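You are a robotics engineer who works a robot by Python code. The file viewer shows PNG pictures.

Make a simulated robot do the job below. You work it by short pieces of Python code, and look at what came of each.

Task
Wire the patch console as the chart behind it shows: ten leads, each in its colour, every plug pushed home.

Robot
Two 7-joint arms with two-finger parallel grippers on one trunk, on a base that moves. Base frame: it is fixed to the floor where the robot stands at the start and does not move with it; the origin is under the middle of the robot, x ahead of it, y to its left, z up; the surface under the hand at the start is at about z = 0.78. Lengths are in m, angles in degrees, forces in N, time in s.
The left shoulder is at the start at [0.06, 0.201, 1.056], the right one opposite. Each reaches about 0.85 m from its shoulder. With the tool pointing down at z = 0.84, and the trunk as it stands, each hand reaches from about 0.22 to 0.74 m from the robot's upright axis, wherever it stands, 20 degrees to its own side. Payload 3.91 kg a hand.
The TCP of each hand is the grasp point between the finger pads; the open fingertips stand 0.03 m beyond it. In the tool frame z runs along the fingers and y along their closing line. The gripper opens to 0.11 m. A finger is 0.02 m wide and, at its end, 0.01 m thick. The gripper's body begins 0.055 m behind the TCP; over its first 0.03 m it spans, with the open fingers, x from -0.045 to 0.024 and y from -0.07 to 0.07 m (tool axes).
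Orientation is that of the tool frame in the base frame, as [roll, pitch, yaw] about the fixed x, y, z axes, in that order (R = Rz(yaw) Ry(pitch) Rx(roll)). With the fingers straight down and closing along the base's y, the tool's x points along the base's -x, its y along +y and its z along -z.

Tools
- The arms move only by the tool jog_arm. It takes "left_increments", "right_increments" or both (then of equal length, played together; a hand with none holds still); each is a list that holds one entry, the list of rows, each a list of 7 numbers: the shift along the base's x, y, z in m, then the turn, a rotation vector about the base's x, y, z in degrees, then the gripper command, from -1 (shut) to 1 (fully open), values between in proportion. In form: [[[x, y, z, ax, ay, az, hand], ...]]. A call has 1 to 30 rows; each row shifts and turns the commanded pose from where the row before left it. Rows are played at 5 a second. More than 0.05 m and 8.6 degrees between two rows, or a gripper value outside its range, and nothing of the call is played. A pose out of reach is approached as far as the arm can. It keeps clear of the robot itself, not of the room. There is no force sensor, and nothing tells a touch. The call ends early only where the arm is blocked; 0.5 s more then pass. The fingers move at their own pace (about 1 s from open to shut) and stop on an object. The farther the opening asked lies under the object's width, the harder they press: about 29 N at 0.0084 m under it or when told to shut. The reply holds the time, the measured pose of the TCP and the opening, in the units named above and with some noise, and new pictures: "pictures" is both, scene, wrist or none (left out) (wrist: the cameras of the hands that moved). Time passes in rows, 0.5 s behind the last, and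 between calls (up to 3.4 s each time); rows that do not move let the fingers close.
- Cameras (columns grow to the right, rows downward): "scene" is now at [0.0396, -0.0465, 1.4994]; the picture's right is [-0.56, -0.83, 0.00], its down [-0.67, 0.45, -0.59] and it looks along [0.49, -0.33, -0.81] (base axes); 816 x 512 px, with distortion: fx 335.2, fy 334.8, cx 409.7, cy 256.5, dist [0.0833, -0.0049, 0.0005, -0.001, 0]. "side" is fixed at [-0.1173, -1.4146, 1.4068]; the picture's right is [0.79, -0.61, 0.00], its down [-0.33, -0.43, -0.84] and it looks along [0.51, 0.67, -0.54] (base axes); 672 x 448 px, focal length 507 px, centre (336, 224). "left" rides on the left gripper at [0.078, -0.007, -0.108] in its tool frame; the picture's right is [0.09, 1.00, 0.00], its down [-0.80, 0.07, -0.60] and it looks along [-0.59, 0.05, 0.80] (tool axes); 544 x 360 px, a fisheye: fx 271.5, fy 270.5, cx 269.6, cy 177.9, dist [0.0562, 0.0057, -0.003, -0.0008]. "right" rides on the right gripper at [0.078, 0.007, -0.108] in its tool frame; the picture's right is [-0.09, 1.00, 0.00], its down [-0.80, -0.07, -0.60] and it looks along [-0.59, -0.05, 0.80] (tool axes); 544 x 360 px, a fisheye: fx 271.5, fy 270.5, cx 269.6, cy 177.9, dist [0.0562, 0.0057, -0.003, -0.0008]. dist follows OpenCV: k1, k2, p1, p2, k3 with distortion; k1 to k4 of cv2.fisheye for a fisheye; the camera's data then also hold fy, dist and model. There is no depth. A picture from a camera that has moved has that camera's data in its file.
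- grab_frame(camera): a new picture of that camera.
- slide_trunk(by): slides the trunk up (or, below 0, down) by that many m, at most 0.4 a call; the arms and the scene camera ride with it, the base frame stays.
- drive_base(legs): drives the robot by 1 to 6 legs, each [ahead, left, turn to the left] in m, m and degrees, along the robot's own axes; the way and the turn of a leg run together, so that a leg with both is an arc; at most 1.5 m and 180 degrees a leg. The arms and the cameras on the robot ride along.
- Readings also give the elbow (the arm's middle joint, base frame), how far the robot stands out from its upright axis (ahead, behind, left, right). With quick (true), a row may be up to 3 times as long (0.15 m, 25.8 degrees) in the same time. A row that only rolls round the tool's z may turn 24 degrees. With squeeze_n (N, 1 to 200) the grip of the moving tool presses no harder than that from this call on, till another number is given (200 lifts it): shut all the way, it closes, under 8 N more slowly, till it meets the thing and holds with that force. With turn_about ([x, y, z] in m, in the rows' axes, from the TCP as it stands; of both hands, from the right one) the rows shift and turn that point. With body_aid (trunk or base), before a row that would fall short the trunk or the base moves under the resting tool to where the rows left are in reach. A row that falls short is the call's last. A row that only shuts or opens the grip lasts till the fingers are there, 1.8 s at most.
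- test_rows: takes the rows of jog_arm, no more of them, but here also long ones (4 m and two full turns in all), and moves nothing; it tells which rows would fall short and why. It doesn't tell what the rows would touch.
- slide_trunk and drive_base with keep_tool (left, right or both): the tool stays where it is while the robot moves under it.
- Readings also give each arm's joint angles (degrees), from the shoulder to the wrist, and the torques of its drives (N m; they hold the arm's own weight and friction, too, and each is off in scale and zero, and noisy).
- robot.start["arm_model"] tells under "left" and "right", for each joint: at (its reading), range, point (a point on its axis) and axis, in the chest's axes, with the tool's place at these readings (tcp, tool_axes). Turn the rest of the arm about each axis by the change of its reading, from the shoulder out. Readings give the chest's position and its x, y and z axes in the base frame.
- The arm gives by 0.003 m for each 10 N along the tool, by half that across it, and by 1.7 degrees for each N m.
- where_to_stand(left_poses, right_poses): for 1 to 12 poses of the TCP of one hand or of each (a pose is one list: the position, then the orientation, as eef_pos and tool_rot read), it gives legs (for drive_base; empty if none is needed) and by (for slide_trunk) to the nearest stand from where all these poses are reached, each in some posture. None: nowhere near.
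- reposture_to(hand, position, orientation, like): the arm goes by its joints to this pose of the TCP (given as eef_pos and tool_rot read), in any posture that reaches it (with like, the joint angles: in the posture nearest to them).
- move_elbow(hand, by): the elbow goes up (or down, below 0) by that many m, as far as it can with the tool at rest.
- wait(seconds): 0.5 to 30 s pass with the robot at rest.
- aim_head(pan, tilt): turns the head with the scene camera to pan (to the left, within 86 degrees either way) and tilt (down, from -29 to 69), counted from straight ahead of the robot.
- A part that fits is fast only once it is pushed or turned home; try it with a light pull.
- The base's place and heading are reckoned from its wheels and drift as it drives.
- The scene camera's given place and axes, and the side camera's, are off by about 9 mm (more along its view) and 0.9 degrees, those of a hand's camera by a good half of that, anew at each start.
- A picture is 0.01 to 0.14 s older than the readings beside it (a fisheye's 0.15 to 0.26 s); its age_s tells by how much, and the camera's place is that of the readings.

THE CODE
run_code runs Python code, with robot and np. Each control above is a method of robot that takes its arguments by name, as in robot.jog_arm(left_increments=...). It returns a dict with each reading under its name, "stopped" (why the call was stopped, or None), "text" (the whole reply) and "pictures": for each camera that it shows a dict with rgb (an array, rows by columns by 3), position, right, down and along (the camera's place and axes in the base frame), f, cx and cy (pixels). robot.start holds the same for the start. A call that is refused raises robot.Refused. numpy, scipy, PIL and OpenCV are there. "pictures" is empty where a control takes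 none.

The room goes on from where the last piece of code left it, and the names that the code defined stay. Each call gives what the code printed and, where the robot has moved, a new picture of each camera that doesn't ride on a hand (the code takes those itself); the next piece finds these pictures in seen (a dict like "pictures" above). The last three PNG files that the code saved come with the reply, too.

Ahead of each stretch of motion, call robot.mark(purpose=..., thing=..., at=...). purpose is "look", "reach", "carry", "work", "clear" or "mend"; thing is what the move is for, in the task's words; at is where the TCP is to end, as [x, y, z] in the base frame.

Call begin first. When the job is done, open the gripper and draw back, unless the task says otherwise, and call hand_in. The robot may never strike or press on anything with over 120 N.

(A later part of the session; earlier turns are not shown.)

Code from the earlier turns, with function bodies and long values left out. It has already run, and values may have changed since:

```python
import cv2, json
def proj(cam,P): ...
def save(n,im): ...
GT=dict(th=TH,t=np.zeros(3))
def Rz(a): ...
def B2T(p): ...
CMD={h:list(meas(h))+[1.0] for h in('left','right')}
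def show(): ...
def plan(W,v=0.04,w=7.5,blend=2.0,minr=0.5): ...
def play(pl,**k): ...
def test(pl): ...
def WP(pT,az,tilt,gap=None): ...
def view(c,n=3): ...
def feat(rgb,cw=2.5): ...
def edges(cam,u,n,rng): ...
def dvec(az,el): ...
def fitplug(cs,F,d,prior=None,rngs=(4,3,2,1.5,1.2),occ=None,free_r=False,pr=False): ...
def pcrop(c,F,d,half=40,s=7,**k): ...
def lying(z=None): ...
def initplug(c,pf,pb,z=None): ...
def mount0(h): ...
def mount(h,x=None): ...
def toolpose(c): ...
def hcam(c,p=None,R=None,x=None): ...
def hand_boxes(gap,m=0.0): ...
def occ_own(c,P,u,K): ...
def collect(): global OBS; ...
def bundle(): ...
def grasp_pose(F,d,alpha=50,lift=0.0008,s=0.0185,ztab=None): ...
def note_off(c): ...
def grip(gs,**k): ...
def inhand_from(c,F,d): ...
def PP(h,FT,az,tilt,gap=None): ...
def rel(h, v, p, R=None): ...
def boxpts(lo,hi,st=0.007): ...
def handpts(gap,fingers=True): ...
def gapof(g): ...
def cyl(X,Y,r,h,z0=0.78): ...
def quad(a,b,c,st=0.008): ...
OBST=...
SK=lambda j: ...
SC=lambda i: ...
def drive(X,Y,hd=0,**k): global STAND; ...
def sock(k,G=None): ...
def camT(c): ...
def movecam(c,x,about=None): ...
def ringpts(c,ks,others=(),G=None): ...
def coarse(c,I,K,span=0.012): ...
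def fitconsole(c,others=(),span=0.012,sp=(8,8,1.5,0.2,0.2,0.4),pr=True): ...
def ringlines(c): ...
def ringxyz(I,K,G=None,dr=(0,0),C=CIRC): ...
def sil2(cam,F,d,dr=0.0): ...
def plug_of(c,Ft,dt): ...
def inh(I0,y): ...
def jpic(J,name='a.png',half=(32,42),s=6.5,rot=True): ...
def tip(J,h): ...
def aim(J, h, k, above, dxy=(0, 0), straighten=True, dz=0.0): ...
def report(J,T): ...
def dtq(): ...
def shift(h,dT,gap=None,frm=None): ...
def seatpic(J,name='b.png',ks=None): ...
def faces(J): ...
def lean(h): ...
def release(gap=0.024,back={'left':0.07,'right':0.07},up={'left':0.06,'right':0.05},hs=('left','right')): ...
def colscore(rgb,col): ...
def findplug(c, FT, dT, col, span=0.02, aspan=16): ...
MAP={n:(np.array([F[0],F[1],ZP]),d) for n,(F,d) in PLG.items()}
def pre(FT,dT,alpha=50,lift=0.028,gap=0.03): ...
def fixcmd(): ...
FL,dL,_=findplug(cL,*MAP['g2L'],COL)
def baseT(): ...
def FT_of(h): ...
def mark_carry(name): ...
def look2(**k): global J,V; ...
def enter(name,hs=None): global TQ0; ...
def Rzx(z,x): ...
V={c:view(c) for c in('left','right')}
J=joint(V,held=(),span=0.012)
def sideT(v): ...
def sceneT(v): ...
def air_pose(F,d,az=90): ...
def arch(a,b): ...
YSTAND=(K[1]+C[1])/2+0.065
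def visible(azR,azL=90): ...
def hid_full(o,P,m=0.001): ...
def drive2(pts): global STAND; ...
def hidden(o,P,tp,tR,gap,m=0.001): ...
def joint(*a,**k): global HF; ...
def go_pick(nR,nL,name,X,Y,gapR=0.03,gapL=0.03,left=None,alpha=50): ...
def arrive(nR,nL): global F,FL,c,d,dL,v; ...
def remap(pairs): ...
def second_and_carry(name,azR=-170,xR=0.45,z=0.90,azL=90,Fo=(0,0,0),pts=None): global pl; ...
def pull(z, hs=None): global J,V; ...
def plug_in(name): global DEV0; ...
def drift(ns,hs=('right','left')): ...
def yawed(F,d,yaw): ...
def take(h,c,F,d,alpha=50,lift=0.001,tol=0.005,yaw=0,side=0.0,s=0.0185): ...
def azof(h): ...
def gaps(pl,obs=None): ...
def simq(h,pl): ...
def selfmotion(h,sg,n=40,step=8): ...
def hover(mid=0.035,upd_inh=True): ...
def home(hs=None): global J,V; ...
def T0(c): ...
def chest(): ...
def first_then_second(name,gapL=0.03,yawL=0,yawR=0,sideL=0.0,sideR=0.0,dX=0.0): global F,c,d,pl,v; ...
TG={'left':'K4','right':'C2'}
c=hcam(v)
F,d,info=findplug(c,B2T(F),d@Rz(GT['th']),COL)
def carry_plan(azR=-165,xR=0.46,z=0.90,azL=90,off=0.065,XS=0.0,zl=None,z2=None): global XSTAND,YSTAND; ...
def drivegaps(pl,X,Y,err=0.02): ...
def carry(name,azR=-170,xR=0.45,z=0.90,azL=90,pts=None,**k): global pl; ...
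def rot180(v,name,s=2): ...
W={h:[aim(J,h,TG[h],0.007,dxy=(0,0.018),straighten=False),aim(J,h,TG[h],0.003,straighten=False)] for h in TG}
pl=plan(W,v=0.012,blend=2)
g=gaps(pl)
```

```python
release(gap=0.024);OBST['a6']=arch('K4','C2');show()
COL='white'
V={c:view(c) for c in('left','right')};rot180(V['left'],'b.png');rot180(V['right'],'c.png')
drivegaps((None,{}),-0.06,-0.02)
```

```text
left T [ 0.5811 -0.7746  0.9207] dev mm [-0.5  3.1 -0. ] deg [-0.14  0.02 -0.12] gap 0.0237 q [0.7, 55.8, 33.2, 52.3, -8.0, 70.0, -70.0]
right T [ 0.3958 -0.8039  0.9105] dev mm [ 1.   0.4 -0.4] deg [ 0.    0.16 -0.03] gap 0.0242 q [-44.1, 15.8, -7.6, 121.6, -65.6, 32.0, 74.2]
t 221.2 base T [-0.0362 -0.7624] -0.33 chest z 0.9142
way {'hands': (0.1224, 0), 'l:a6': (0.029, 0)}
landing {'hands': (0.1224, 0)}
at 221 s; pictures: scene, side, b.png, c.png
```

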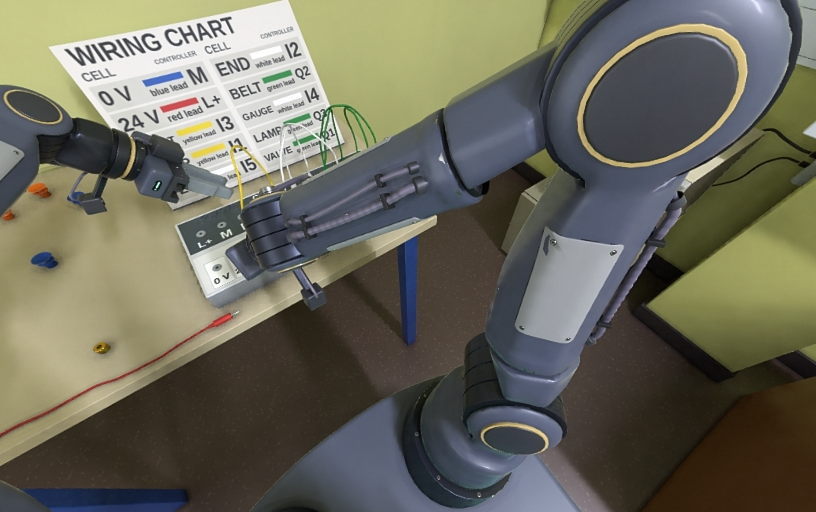

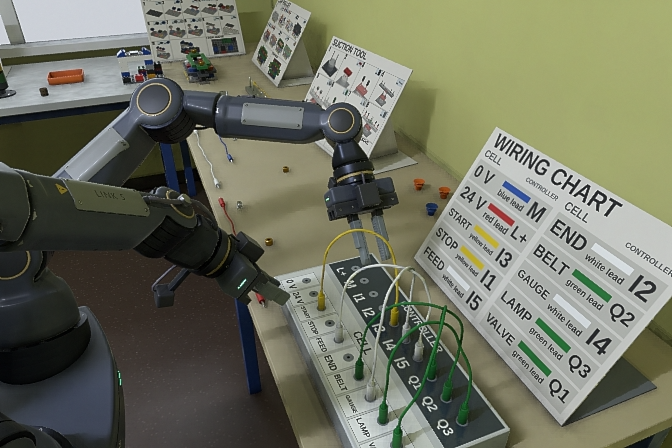

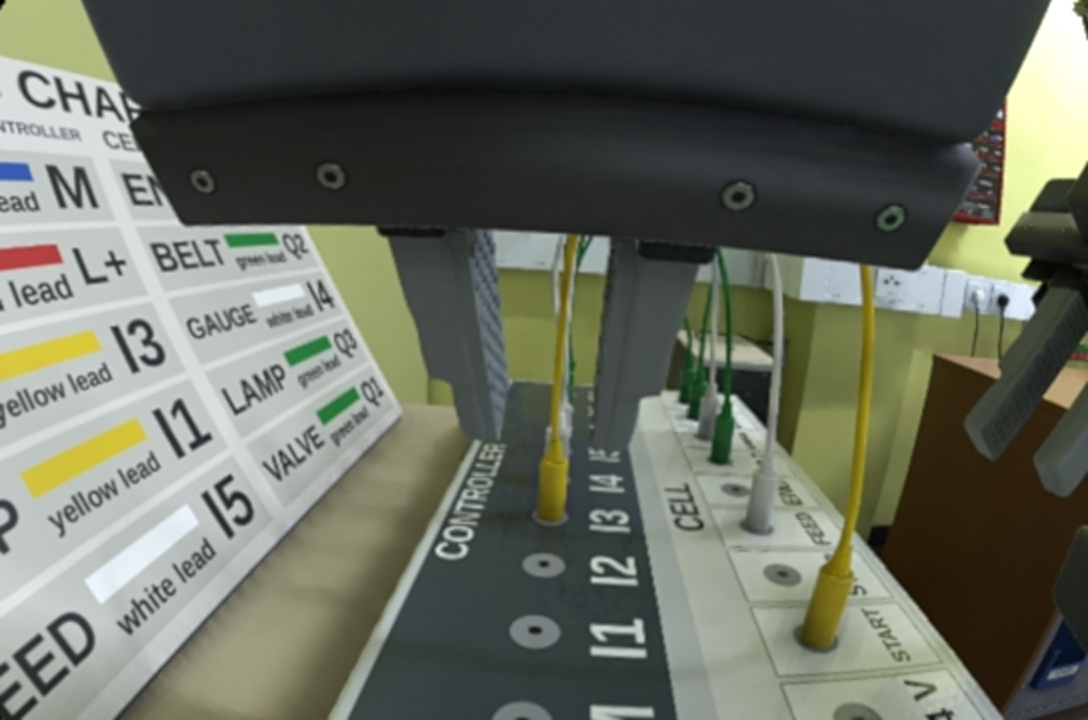

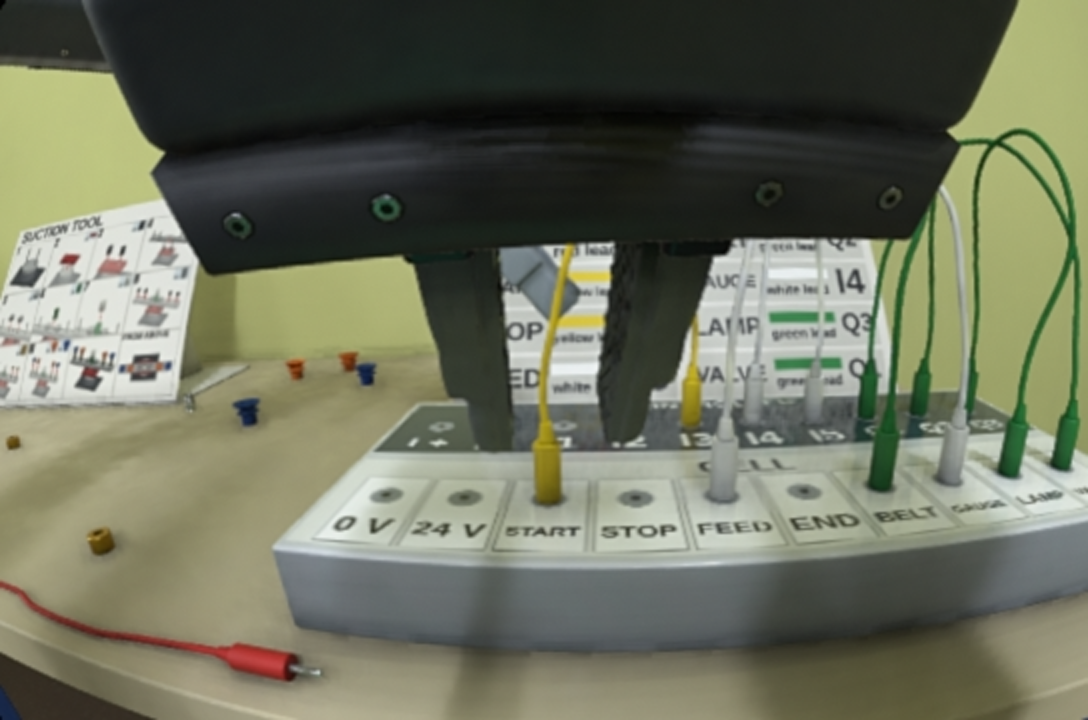

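```python
def go_to(nR,name,X,Y):
    robot.mark(purpose='reach',thing=name,at=[float(a) for a in pre(*MAP[nR],lift=0.001)[0]])
    drive(X,Y);fixcmd();show()
def pick_plan(nR,nL,gapR=0.03,gapL=0.03,left=None,alpha=50):
    FR,dR=MAP[nR];FL,dL=MAP[nL]
    r0=B2T(CMD['right'][0]);l0=B2T(CMD['left'][0]);lw=np.array([FL[0],FL[1]+0.008,0.90]) if left is None else np.array(left)
    W={'right':[WP([(r0[0]+FR[0])/2,FR[1]+0.05,0.92],-125,0,gapR),WP([FR[0],FR[1]+0.03,0.875],-90,38),pre(FR,dR,alpha,gap=gapR)],
       'left':[WP([(l0[0]+lw[0])/2,lw[1]-0.05,max(0.925,lw[2])],90,-20,gapL),WP(lw,90,0),None]}
    pl=plan(W,blend=3);test(pl);gaps(pl);return pl
go_to('w1R','white lead END-I2',-0.06,-0.02)
prs=drift([('bR','blue'),('w1R','white'),('redL','red')])
V={c:view(c) for c in('left','right')};rot180(V['left'],'b.png');rot180(V['right'],'c.png')
```

```text
left T [ 0.5559 -0.0116  0.9196] dev mm [ 0.5  0.1 -0.3] deg [ 0.09 -0.02  0.06] gap 0.0237 q [0.7, 55.8, 33.1, 52.3, -8.0, 69.9, -69.9]
right T [ 0.3701 -0.0404  0.9113] dev mm [1.  0.4 0.2] deg [0.01 0.02 0.01] gap 0.0242 q [-44.1, 15.8, -7.6, 121.6, -65.6, 32.0, 74.2]
t 225.3 base T [-0.062  -0.0039] -0.23 chest z 0.9159
right bR F [ 0.4678 -0.0642  0.7859] d [ 0.0262 -0.9997 -0.0013] r,L 5.75 27.69 [(39, 0.11)]
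  score 0.61 off map mm [-4.4 12.7]
right w1R F [ 0.4062 -0.2002  0.7859] d [-0.0019 -1.     -0.0003] r,L 5.33 24.52 [(37, 0.13)]
  score 0.71 off map mm [-4.2  9.4]
left bR F [ 0.4672 -0.065   0.7859] d [ 0.0006 -1.     -0.0001] r,L 5.86 26.58 [(39, 0.11)]
  score 0.78 off map mm [-5. 12.]
left w1R F [ 0.4003 -0.2067  0.7859] d [-0.012  -0.9999  0.0002] r,L 2.48 28.67 [(34, 0.23)]
  score 0.39 off map mm [-10.1   3. ]
left redL F [ 0.3986 -0.2763  0.7859] d [0.0229 0.9997 0.0003] r,L 5.02 27.05 [(39, 0.18)]
  score 0.54 off map mm [-5.2  9.4]
at 225 s; pictures: scene, side, b.png, c.png
```

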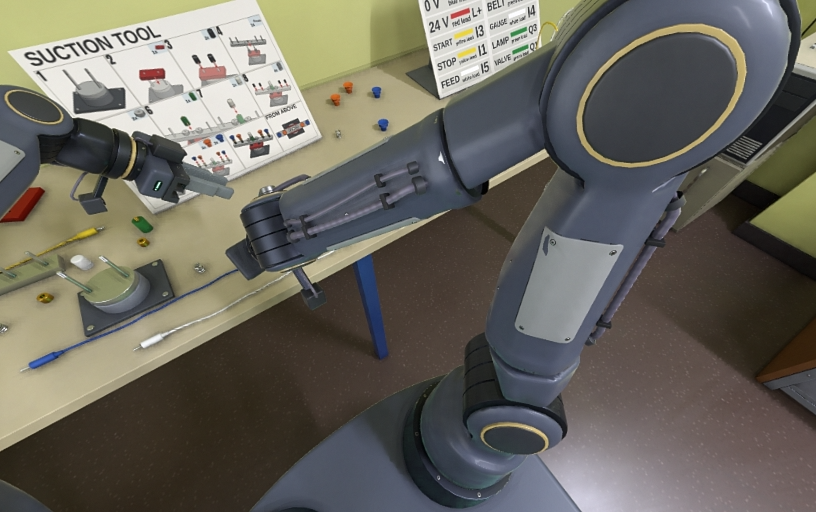

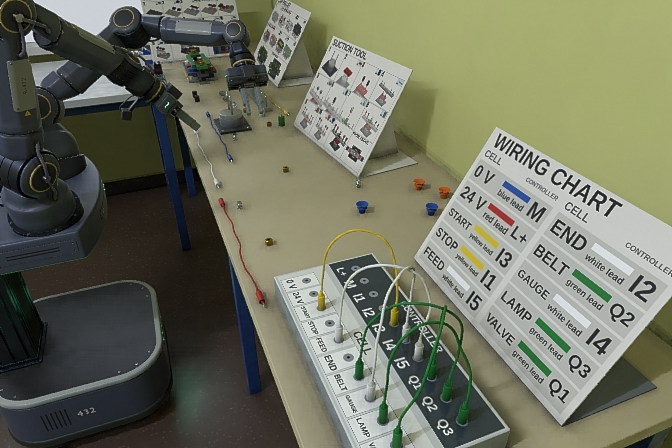

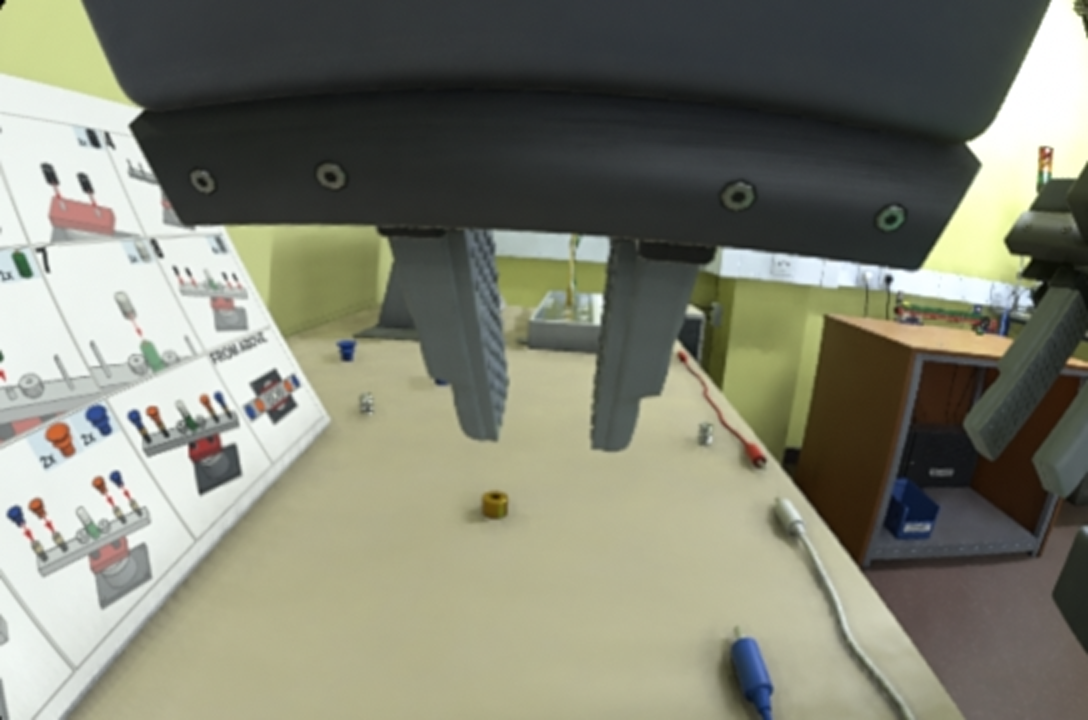

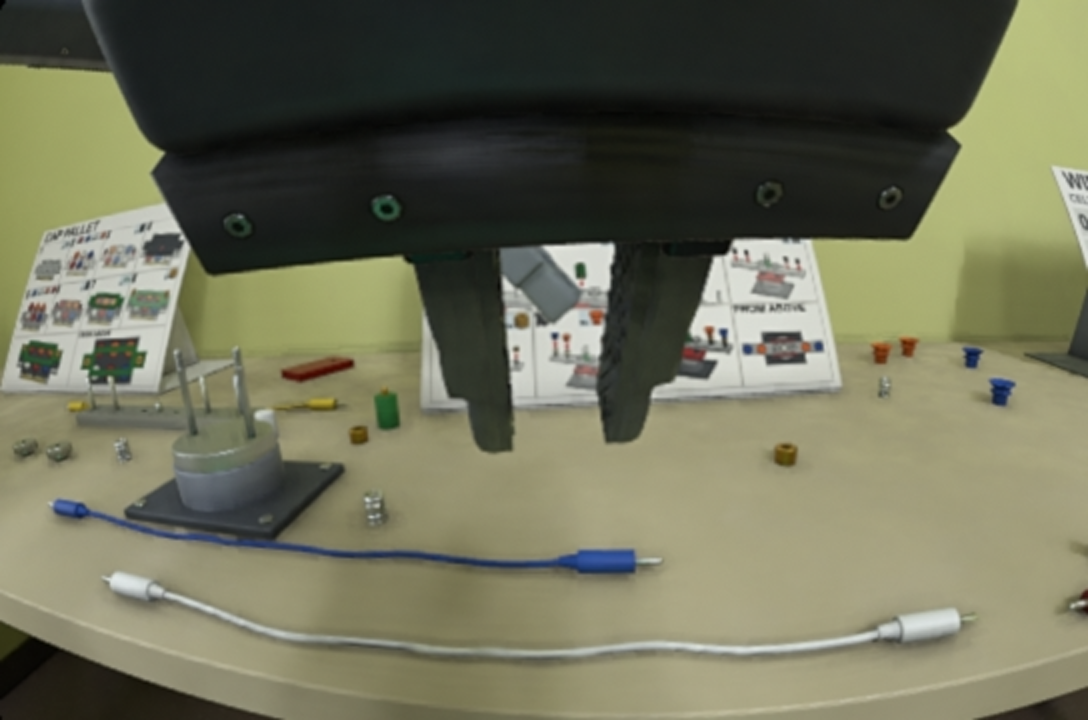

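```python
remap([prs[0],prs[1],prs[2],prs[4]]);show()
pl=pick_plan('w1R','w1L')
print(simq('right',pl)[::3]);print(simq('left',pl)[::3])
```

```text
left T [ 0.5606 -0.0225  0.9196] dev mm [ 0.5  0.1 -0.3] deg [ 0.09 -0.02  0.06] gap 0.0237 q [0.7, 55.8, 33.1, 52.3, -8.0, 69.9, -69.9]
right T [ 0.3748 -0.0513  0.9113] dev mm [1.  0.4 0.2] deg [0.01 0.02 0.01] gap 0.0242 q [-44.1, 15.8, -7.6, 121.6, -65.6, 32.0, 74.2]
t 225.3 base T [-0.0573 -0.0148] -0.23 chest z 0.9159
20 rows: every row is in reach
{'hands': (0.1107, 19), 'l:fixture': (0.0221, 9)}
[[-43.  16.  -7. 121. -63.  31.  70.]
 [-29.  14.  -0. 115. -37.  37.  27.]
 [-18.  17.   4. 104. -23.  55.  -9.]
 [-15.  23.   5.  94. -24.  72. -28.]
 [-19.  31.   4.  90. -35.  81. -35.]
 [-23.  38.   2.  91. -48.  85. -41.]
 [-27.  48.  -2.  92. -56.  88. -36.]]
[[  1.  56.  33.  53.  -8.  70. -70.]
 [  4.  49.  31.  60. -10.  71. -70.]
 [  8.  42.  29.  67. -13.  74. -72.]
 [ 11.  35.  27.  74. -17.  75. -74.]
 [ 10.  29.  25.  82. -22.  74. -71.]
 [  9.  25.  22.  90. -28.  73. -68.]
 [  8.  24.  22.  93. -30.  72. -67.]]
at 225 s; pictures: scene, side
```

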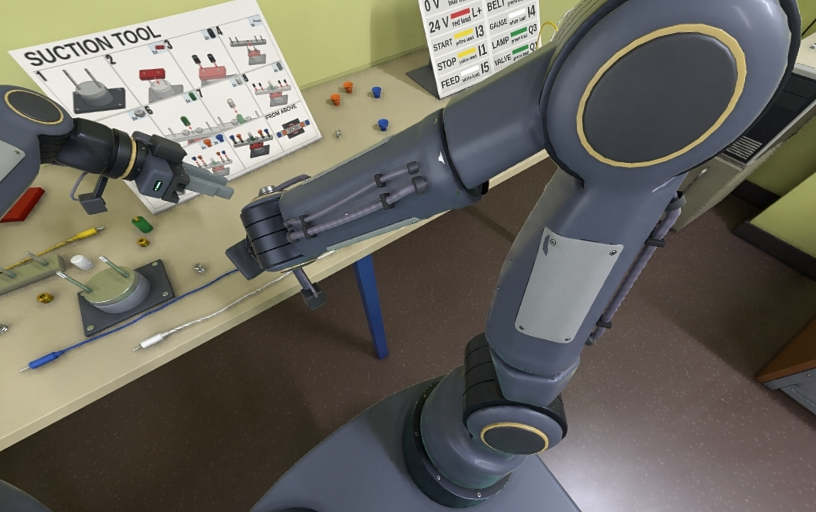

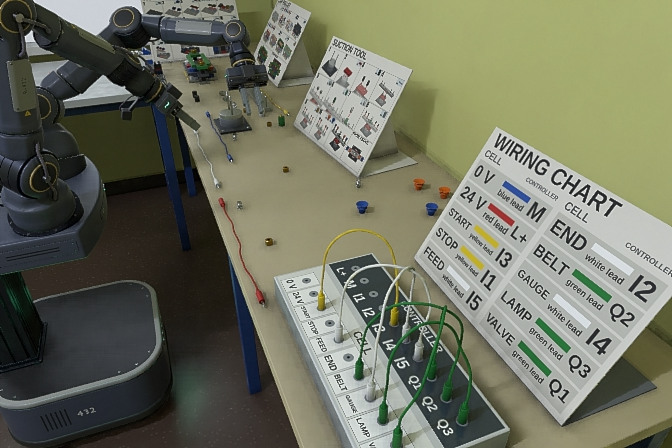

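```python
arrive('w1R','w1L')
```

```text
left T [0.4104 0.1987 0.9001] dev mm [-0.6  0.3  0.1] deg [-0.3  -0.1  -0.33] gap 0.03 q [8.4, 22.9, 21.5, 92.8, -29.0, 72.2, -67.6]
right T [ 0.4126 -0.1763  0.8341] dev mm [ 2.3 -0.2  1.2] deg [0.1  0.13 0.02] gap 0.0302 q [-27.6, 49.0, -2.1, 91.1, -56.5, 89.1, -35.9]
t 229.7 base T [-0.0573 -0.015 ] -0.23 chest z 0.9159
F [ 0.4102 -0.209   0.7859] d [ 0.0041 -1.      0.0001] r,L 5.90 27.37 [(36, 0.2)]
  score 0.60 off map mm [-0.2  0.6]
F [0.4107 0.1889 0.7859] d [0.003  1.     0.0006] r,L 5.72 27.69 [(39, 0.17)]
  score 0.74 off map mm [-0.3 -1.4]
{'hands': (0.1104, 1)}
at 230 s; pictures: scene, side, a.png, b.png
```

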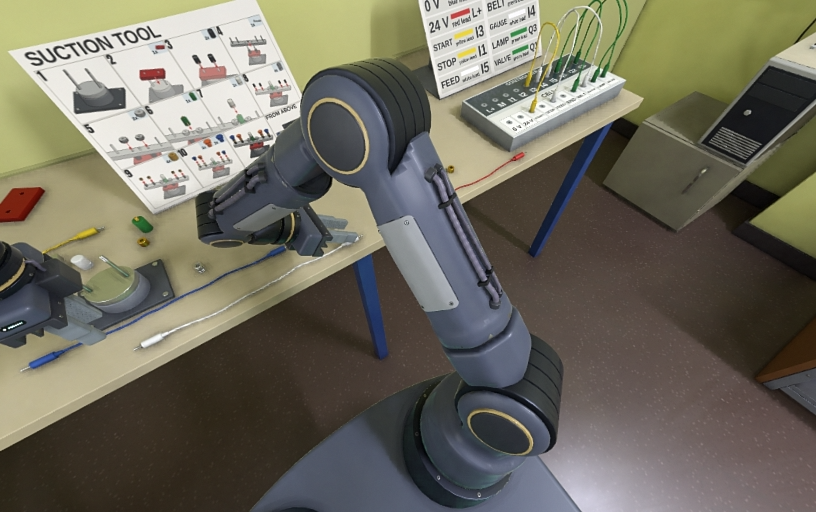

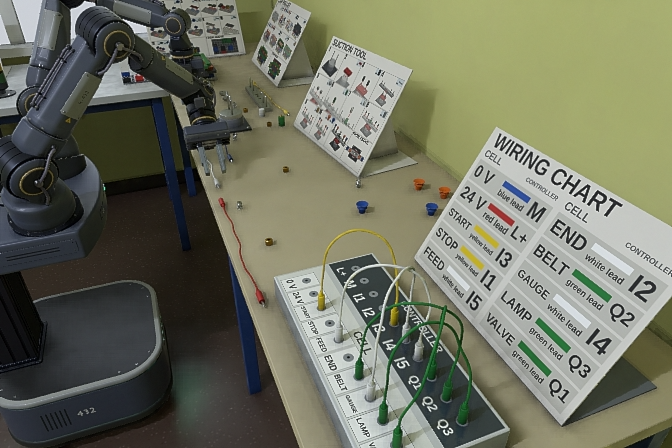

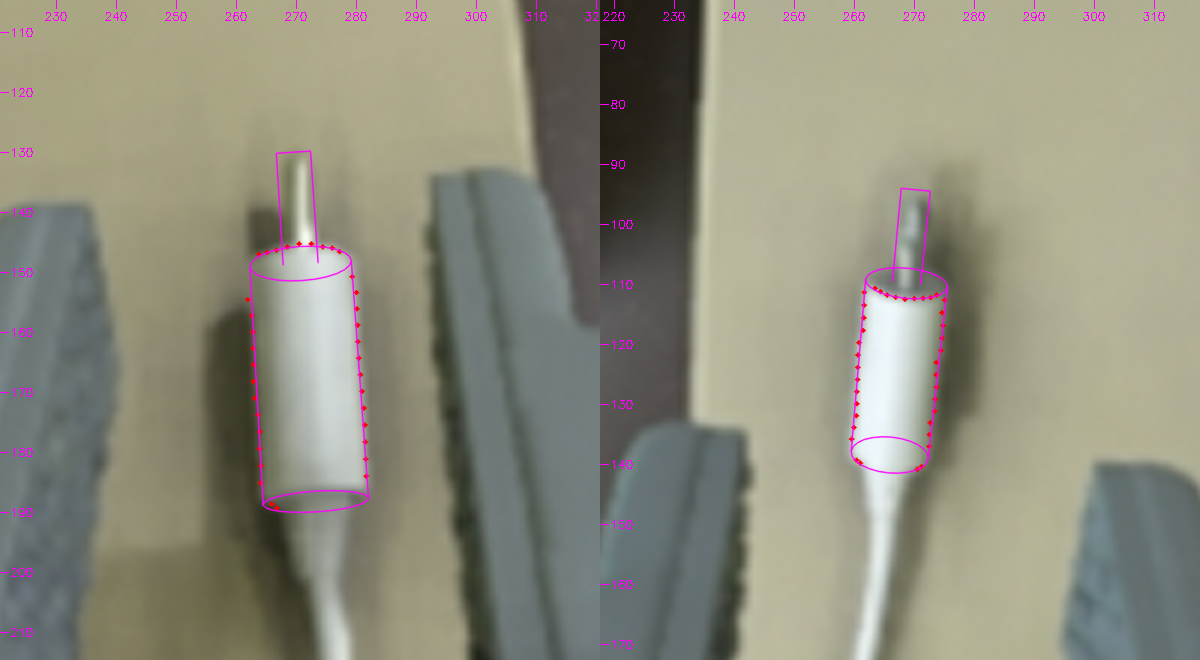

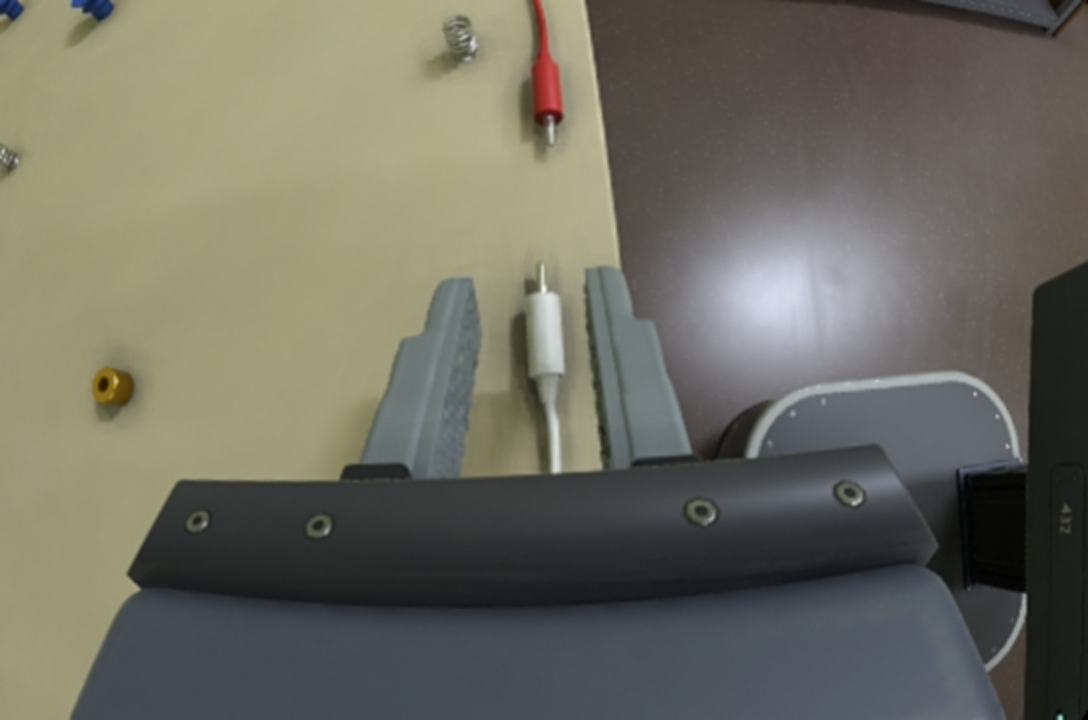

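```python
remap([(F,'w1R'),(FL,'w1L')]);first_then_second('white lead END-I2')
```

```text
{'hands': (0.1104, 1)}
F [ 0.4088 -0.2076  0.7859] d [ 0.0003 -1.      0.001 ] r,L 5.83 26.81 [(36, 0.24)]
  in hand [0.0037 0.0005 0.0386] [0.6413 0.0002 0.7673]
  gap 0.0107
{'hands': (0.061, 7)}
left T [0.4101 0.1569 0.8331] dev mm [-0.8  1.   0.2] deg [-0.1   0.13  0.4 ] gap 0.03 q [-20.5, 48.6, 7.5, 92.2, -61.4, 93.2, -32.6]
right T [ 0.4116 -0.1787  0.8554] dev mm [ 1.2 -0.3  0.2] deg [0.1  0.2  0.07] gap 0.0107 q [-2.5, 28.3, 12.0, 96.0, -28.0, 64.2, -62.6]
t 235.3 base T [-0.057  -0.0146] -0.23 chest z 0.9146
F [0.4095 0.1835 0.7859] d [-0.0275  0.9996  0.0011] r,L 5.97 27.71 [(37, 0.17)]
  score 0.61 off map mm [-1.5 -5.9]
{'hands': (0.0637, 2), 'l:spring2': (0.0282, 2)}
at 235 s; pictures: scene, side, b.png, a.png
```

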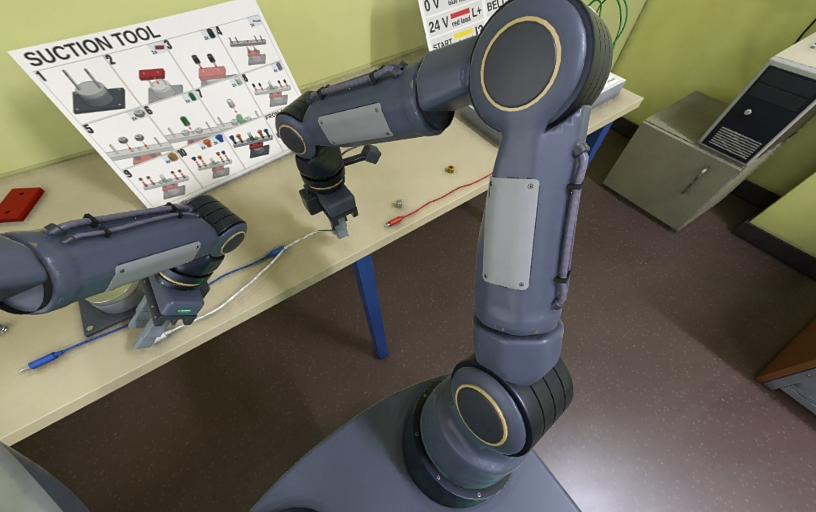

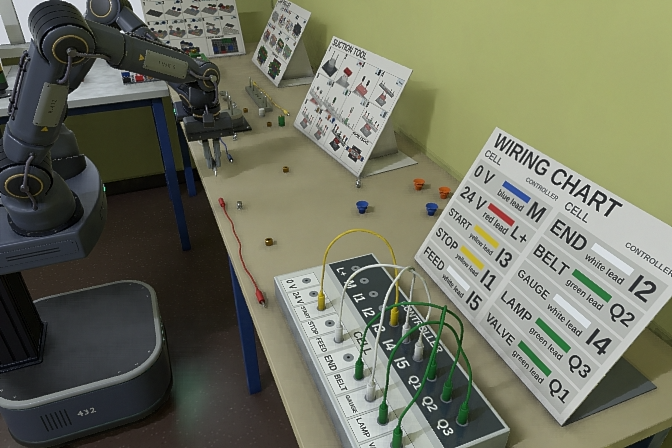

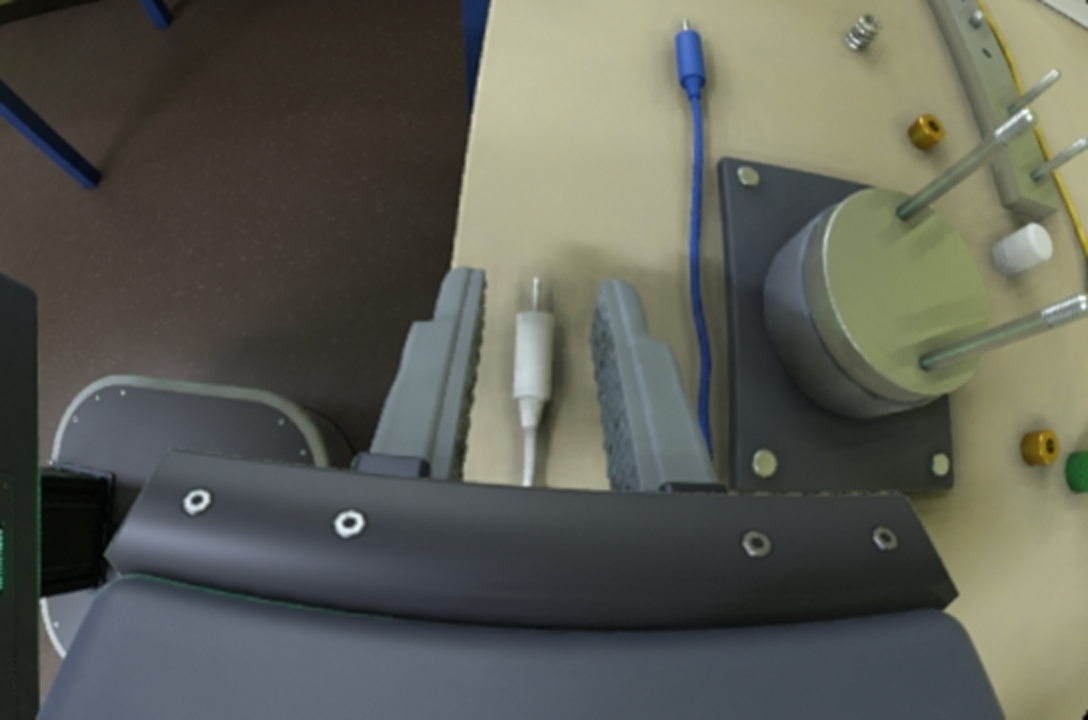

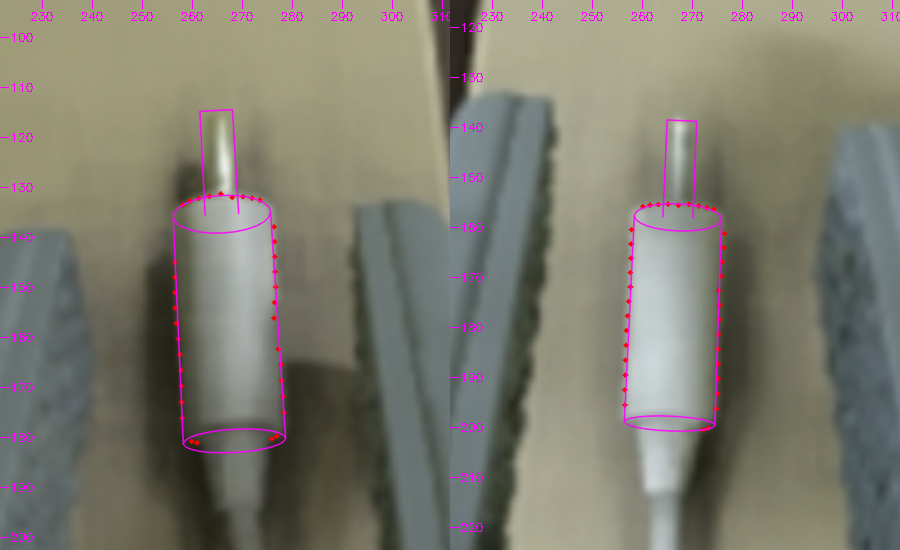

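```python
TG={'left':'K3','right':'C5'}
im,ok=take('left',c,F,d);print(ok);save('a.png',im)
for az in(-190,-183,-178,-172): print(az,visible(az))
for xR,XS in((0.435,-0.035),(0.445,-0.035)):
    pl=carry_plan(-182,xR,0.915,XS=XS,z2=0.895);gaps(pl);drivegaps(pl,XS,YSTAND+0.0,err=0.025);print(simq('right',pl)[:,1].min(),simq('right',pl)[-1],simq('left',pl)[-1])
```

```text
{'hands': (0.0637, 4), 'l:spring2': (0.0282, 4)}
F [0.4104 0.1827 0.7859] d [-0.0213  0.9998 -0.0001] r,L 5.95 25.97 [(34, 0.19)]
  in hand [0.0047 0.0004 0.0381] [0.6395 0.0043 0.7688]
  gap 0.0107
True
-190 [15, 15]
-183 [15, 15]
-178 [15, 15]
-172 [5, 15]
{'hands': (0.0649, 0), 'l:spring2': (0.0286, 0)}
way {'hands': (0.1033, 0), 'l:a6': (0.0145, 29)}
landing {'hands': (0.1033, 0), 'l:a6': (0.0015, 0), 'r:a2': (0.0221, 6), 'r:a4': (0.0211, 8)}
2.0 [-14.  10.  20. 118. -64.  44.  72.] [  0.  56.  37.  48. -12.  75. -67.]
{'hands': (0.0649, 0), 'l:spring2': (0.0286, 0)}
way {'hands': (0.0938, 0), 'r:a6': (0.0393, 25), 'r:a4': (0.0369, 28), 'l:a6': (0.0145, 29)}
landing {'hands': (0.0938, 0), 'l:a6': (0.0015, 0), 'r:a2': (0.0122, 6), 'r:a4': (0.0112, 8), 'r:a5': (0.0393, 6)}
3.0 [-18.  11.  14. 116. -63.  43.  70.] [  0.  56.  37.  48. -12.  75. -67.]
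at 238 s; pictures: scene, side, a.png
```

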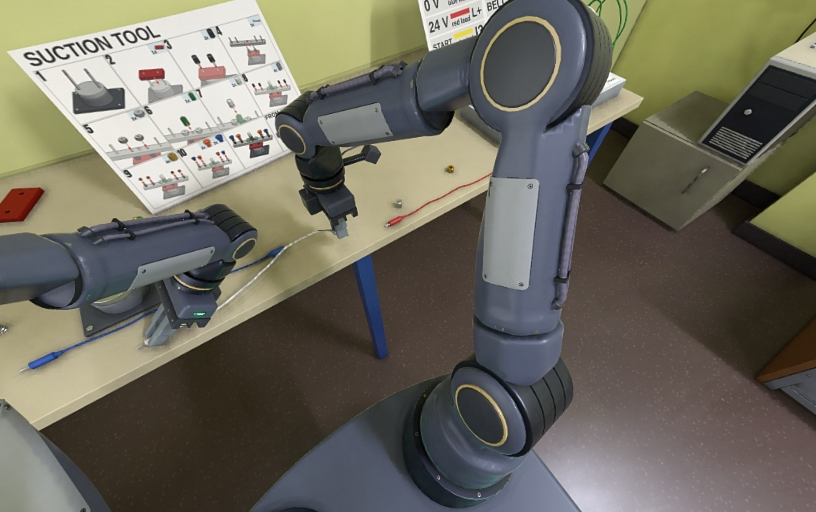

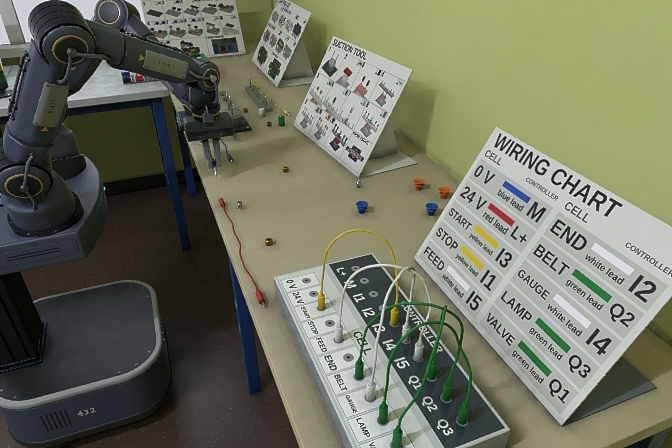

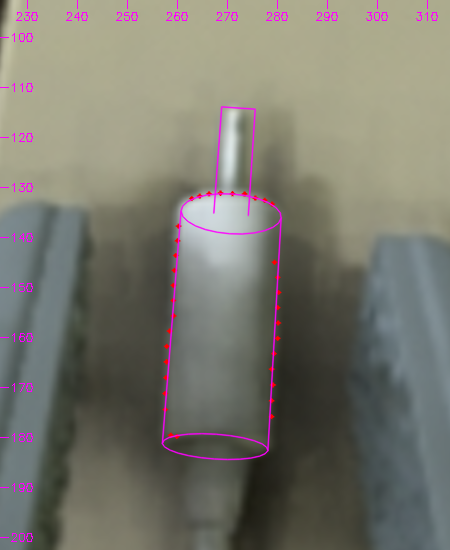

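```python
def carry_plan(azR=-165,xR=0.46,z=0.90,azL=90,off=0.065,XS=0.0,zl=None,z2=None,dL=(0,0),out=0.0,fa=(0.2,0.6),ft=(-30,-40)):
    global YSTAND,XSTAND
    XSTAND=XS;zl=zl or z;z2=z2 or z-0.025
    K,C=sock(TG['left']),sock(TG['right']);YSTAND=(K[1]+C[1])/2+off;xb,yb,_=baseT();xb=xb-XS
    L=FT_of('left');R=FT_of('right');Lf=np.array([K[0]+xb+dL[0],K[1]-YSTAND+yb+dL[1],zl]);Rf=np.array([xR+xb,C[1]-YSTAND+yb,z])
    m=(L+R)/2;L2=np.array([L[0]*0.6+Lf[0]*0.4,m[1]+0.10,z2]);R2=np.array([R[0]*0.5+Rf[0]*0.5+out,m[1]-0.16,z-0.025])
    L3=np.array([Lf[0],(L2[1]+Lf[1])/2+0.01,zl]);R3=np.array([Rf[0]-0.01+out,(R2[1]+Rf[1])/2-0.01,z]);a=azof('left')
    W={'left':[PP('left',L+[0,-0.004,0.017],a,45),PP('left',L2,90,-15),PP('left',L3,(90+azL)/2,-40),PP('left',Lf,azL,-40)],
       'right':[None,PP('right',R2,-90+(azR+90)*fa[0],ft[0]),PP('right',R3,-90+(azR+90)*fa[1],ft[1]),PP('right',Rf,azR,-40)]}
    return plan(W,blend=3,minr=[1.5,1,1,1])
for kw in(dict(XS=-0.05,out=0.03),dict(XS=-0.05,out=0.03,fa=(0.35,0.7),ft=(-20,-35)),dict(XS=-0.06,out=0.02,fa=(0.35,0.7),ft=(-20,-35))):
    pl=carry_plan(-181,0.44,0.915,z2=0.895,dL=(0.012,0.02),**kw);gaps(pl);drivegaps(pl,kw['XS'],YSTAND+0.0,err=0.025);print(simq('right',pl)[:,1],simq('right',pl)[-1],simq('left',pl)[-1])
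```

```text
{'hands': (0.0648, 0), 'l:spring2': (0.0286, 0)}
way {'hands': (0.1185, 29), 'l:a6': (0.0316, 29)}
landing {'hands': (0.1185, 8), 'l:a6': (0.0115, 0), 'r:a2': (0.0169, 6), 'r:a4': (0.0164, 8)}
[29. 29. 28. 28. 27. 26. 25. 24. 24. 23. 22. 20. 18. 15. 13. 11.  9.  8.  8.  9. 10. 11. 12.] [-31.  12.  -2. 115. -59.  39.  66.] [ -1.  61.  37.  37. -13.  81. -70.]
{'hands': (0.0649, 0), 'l:spring2': (0.0286, 0)}
way {'hands': (0.1185, 29), 'l:a6': (0.0316, 29)}
landing {'hands': (0.1185, 8), 'l:a6': (0.0115, 0), 'r:a2': (0.0169, 6), 'r:a4': (0.0164, 8)}
[29. 29. 28. 28. 27. 26. 25. 24. 24. 23. 21. 19. 17. 14. 12. 10. 10. 10. 11. 11. 12.] [-33.  12.  -4. 115. -59.  39.  66.] [ -1.  61.  37.  37. -13.  81. -70.]
{'hands': (0.0649, 0), 'l:spring2': (0.0286, 0)}
way {'hands': (0.1185, 29), 'l:a6': (0.0316, 29)}
landing {'hands': (0.1185, 8), 'l:a6': (0.0115, 0), 'r:a2': (0.0169, 6), 'r:a4': (0.0164, 8)}
[29. 29. 28. 28. 27. 26. 25. 24. 23. 22. 21. 19. 16. 14. 12. 11. 10. 11. 12. 13. 13.] [-33.  13.  -5. 113. -58.  38.  64.] [ -2.  63.  37.  31. -14.  84. -70.]
at 238 s; pictures: none, as the robot has not moved
```

```python
NAMES={**{'C%d'%i:n for i,n in enumerate('0V 24V START STOP FEED END BELT GAUGE LAMP VALVE'.split())},**{'K%d'%i:n for i,n in enumerate('L+ M I1 I2 I3 I4 I5 Q1 Q2 Q3'.split())}}
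def labelpic(h='right',name='c.png',s=2):
    cc=J['C'][h];im=np.ascontiguousarray(cv2.resize(V[h]['rgb'],None,fx=s,fy=s,interpolation=cv2.INTER_CUBIC)[::-1,::-1]);H,W_=im.shape[:2]
    for k,n in NAMES.items():
        if (sock(k)-cc['position'])@cc['along']<0.01: continue
        u=proj(cc,sock(k))[0];x,y=int(W_-1-((u[0]+.5)*s-.5)),int(H-1-((u[1]+.5)*s-.5))
        if 0<x<W_ and 0<y<H: cv2.circle(im,(x,y),2,(255,0,255),-1);cv2.putText(im,n,(x-15,y-10),0,0.45,(255,0,255),1,cv2.LINE_AA)
    save(name,im)
if carry('white lead END-I2',-181,0.44,0.915,z2=0.895,dL=(0.012,0.02),XS=-0.05,out=0.03,fa=(0.35,0.7),ft=(-20,-35)):
    jpic(J);labelpic('left','b.png');labelpic('right','c.png')
```

```text
21 rows: every row is in reach
{'hands': (0.0649, 0), 'l:spring2': (0.0286, 0)}
left T [0.5857 0.0009 0.9468] dev mm [-0.3  0.6 -1.2] deg [-0.1  -0.    0.17] gap 0.0107 q [-0.4, 59.2, 35.4, 38.6, -11.1, 80.4, -70.1]
right T [ 0.4118 -0.118   0.9487] dev mm [0.9 0.1 0.9] deg [ 0.15 -0.1   0.1 ] gap 0.0107 q [-32.3, 11.3, -3.0, 115.1, -59.1, 39.2, 65.9]
t 242.4 base T [-0.057  -0.0146] -0.23 chest z 0.9145
left T [ 0.5891 -0.7919  0.9474] dev mm [ 0.1 -0.4 -0.4] deg [-0.11 -0.01  0.02] gap 0.0107 q [-0.4, 59.1, 35.4, 38.7, -11.1, 80.4, -70.1]
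right T [ 0.4178 -0.913   0.9476] dev mm [ 1.2  0.4 -1.1] deg [-0.01  0.    0.03] gap 0.0107 q [-32.3, 11.4, -3.0, 115.0, -59.1, 39.2, 65.9]
t 246.7 base T [-0.0547 -0.8131] 0.47 chest z 0.9147
shared [ 7.14  7.73  0.07 -0.2  -0.    0.   -0.19  0.02] | rings {'l': '72/72 0.13', 'r': '156/156 0.13'} plugs {'l>l': '28/28 0.27', 'l>r': '45/47 0.30', 'r>l': '43/43 0.34', 'r>r': '23/25 0.27'}
  left pose [-0.03 -0.38  0.34 -0.08  0.13  0.18] plug [ 0.44 -0.77  0.14  0.84 -0.31  0.08] sd [0.2  0.35 0.11 0.67 0.33]
  right pose [ 0.07  0.43 -0.6   0.01 -0.   -0.14] plug [ 1.79  0.69 -0.29 -0.2   0.04  0.2 ] sd [0.19 0.36 0.16 0.62 0.33]
left K3 tip-socket mm [15.25 22.96 74.35] lean deg [-0.4  0.4]
right C5 tip-socket mm [-39.9    0.89  73.09] lean deg [0.3 0.2]
at 247 s; pictures: scene, side, a.png, b.png, c.png
```

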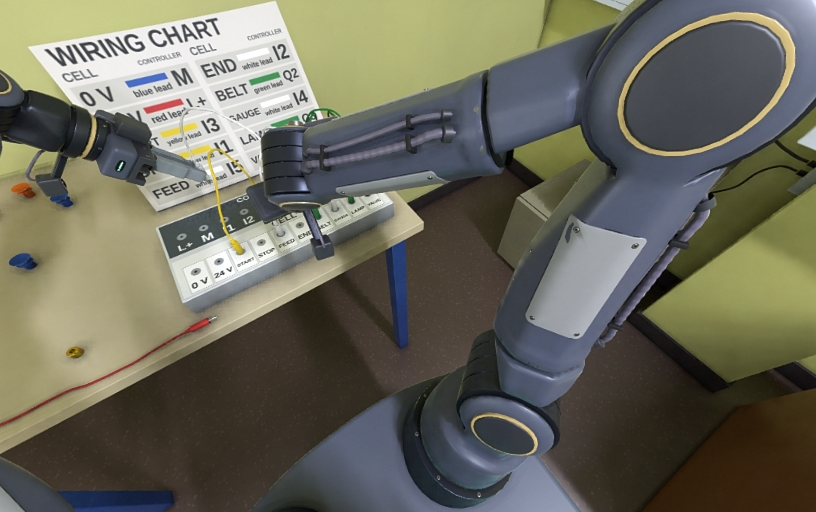

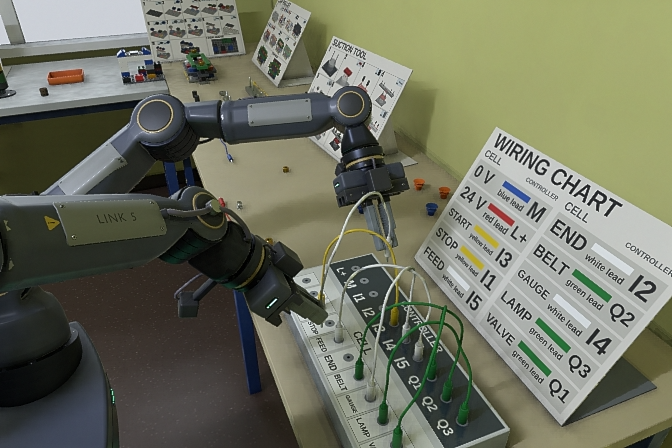

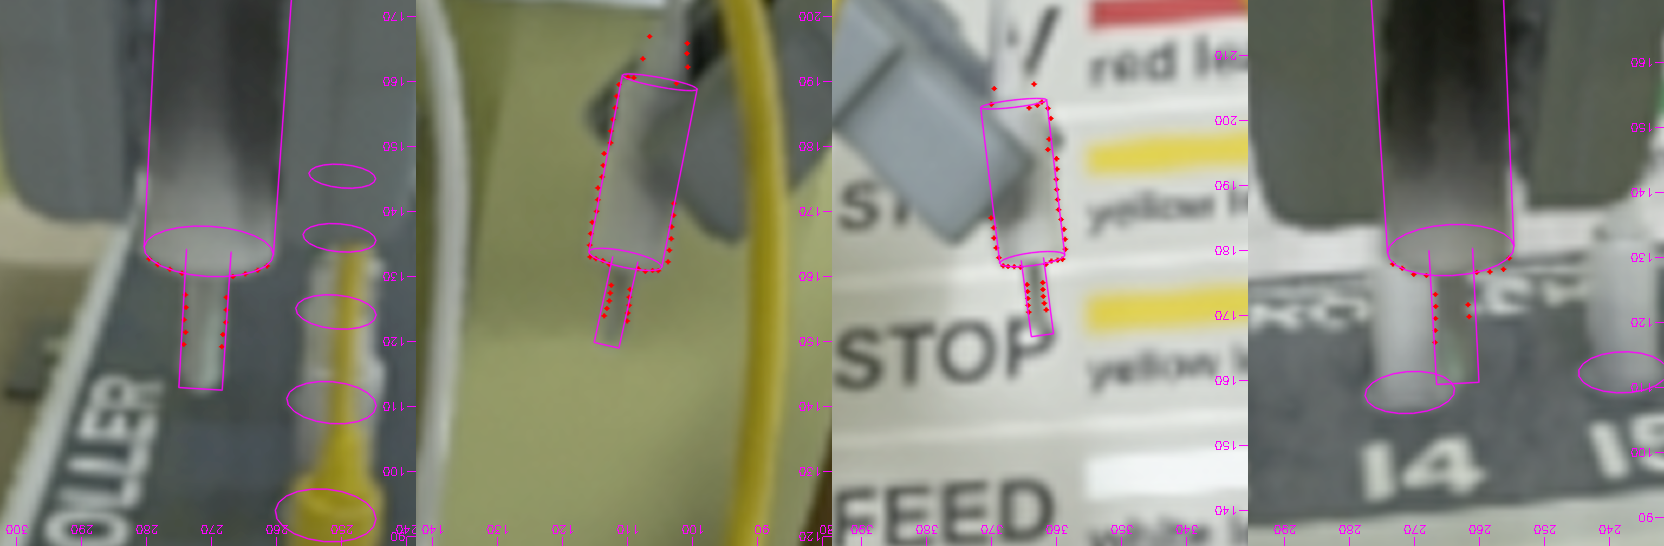

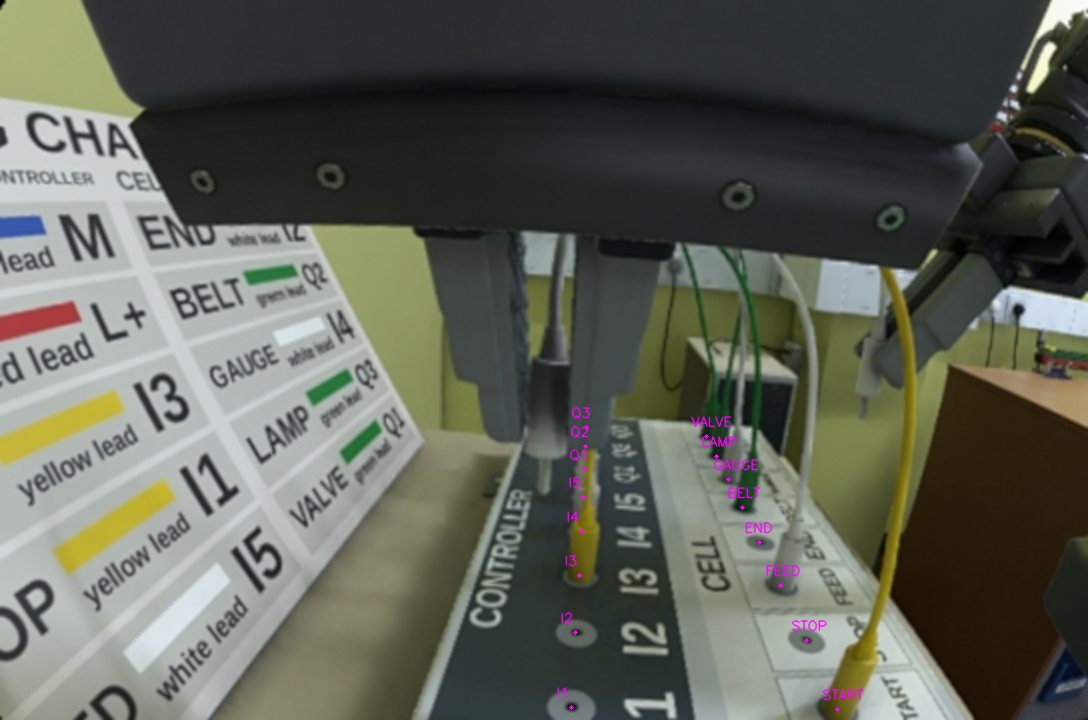

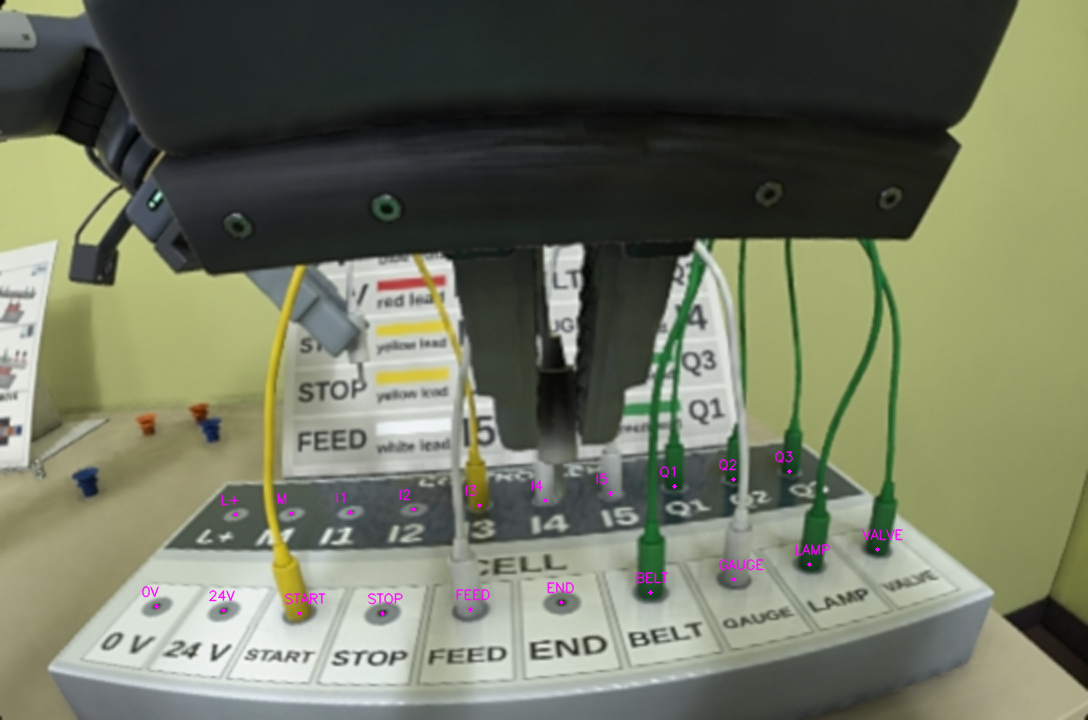

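```python
ims=[]
for h in('left','right'):
    for k in('C2','K4'):
        try: ims.append(pcrop(J['C'][h],sock(k),np.array([0,0,-1.]),(45,55),4)[::-1,::-1])
        except Exception as e: print(e)
save('a.png',np.hstack(ims))
```

```text
at 247 s; pictures: a.png
```

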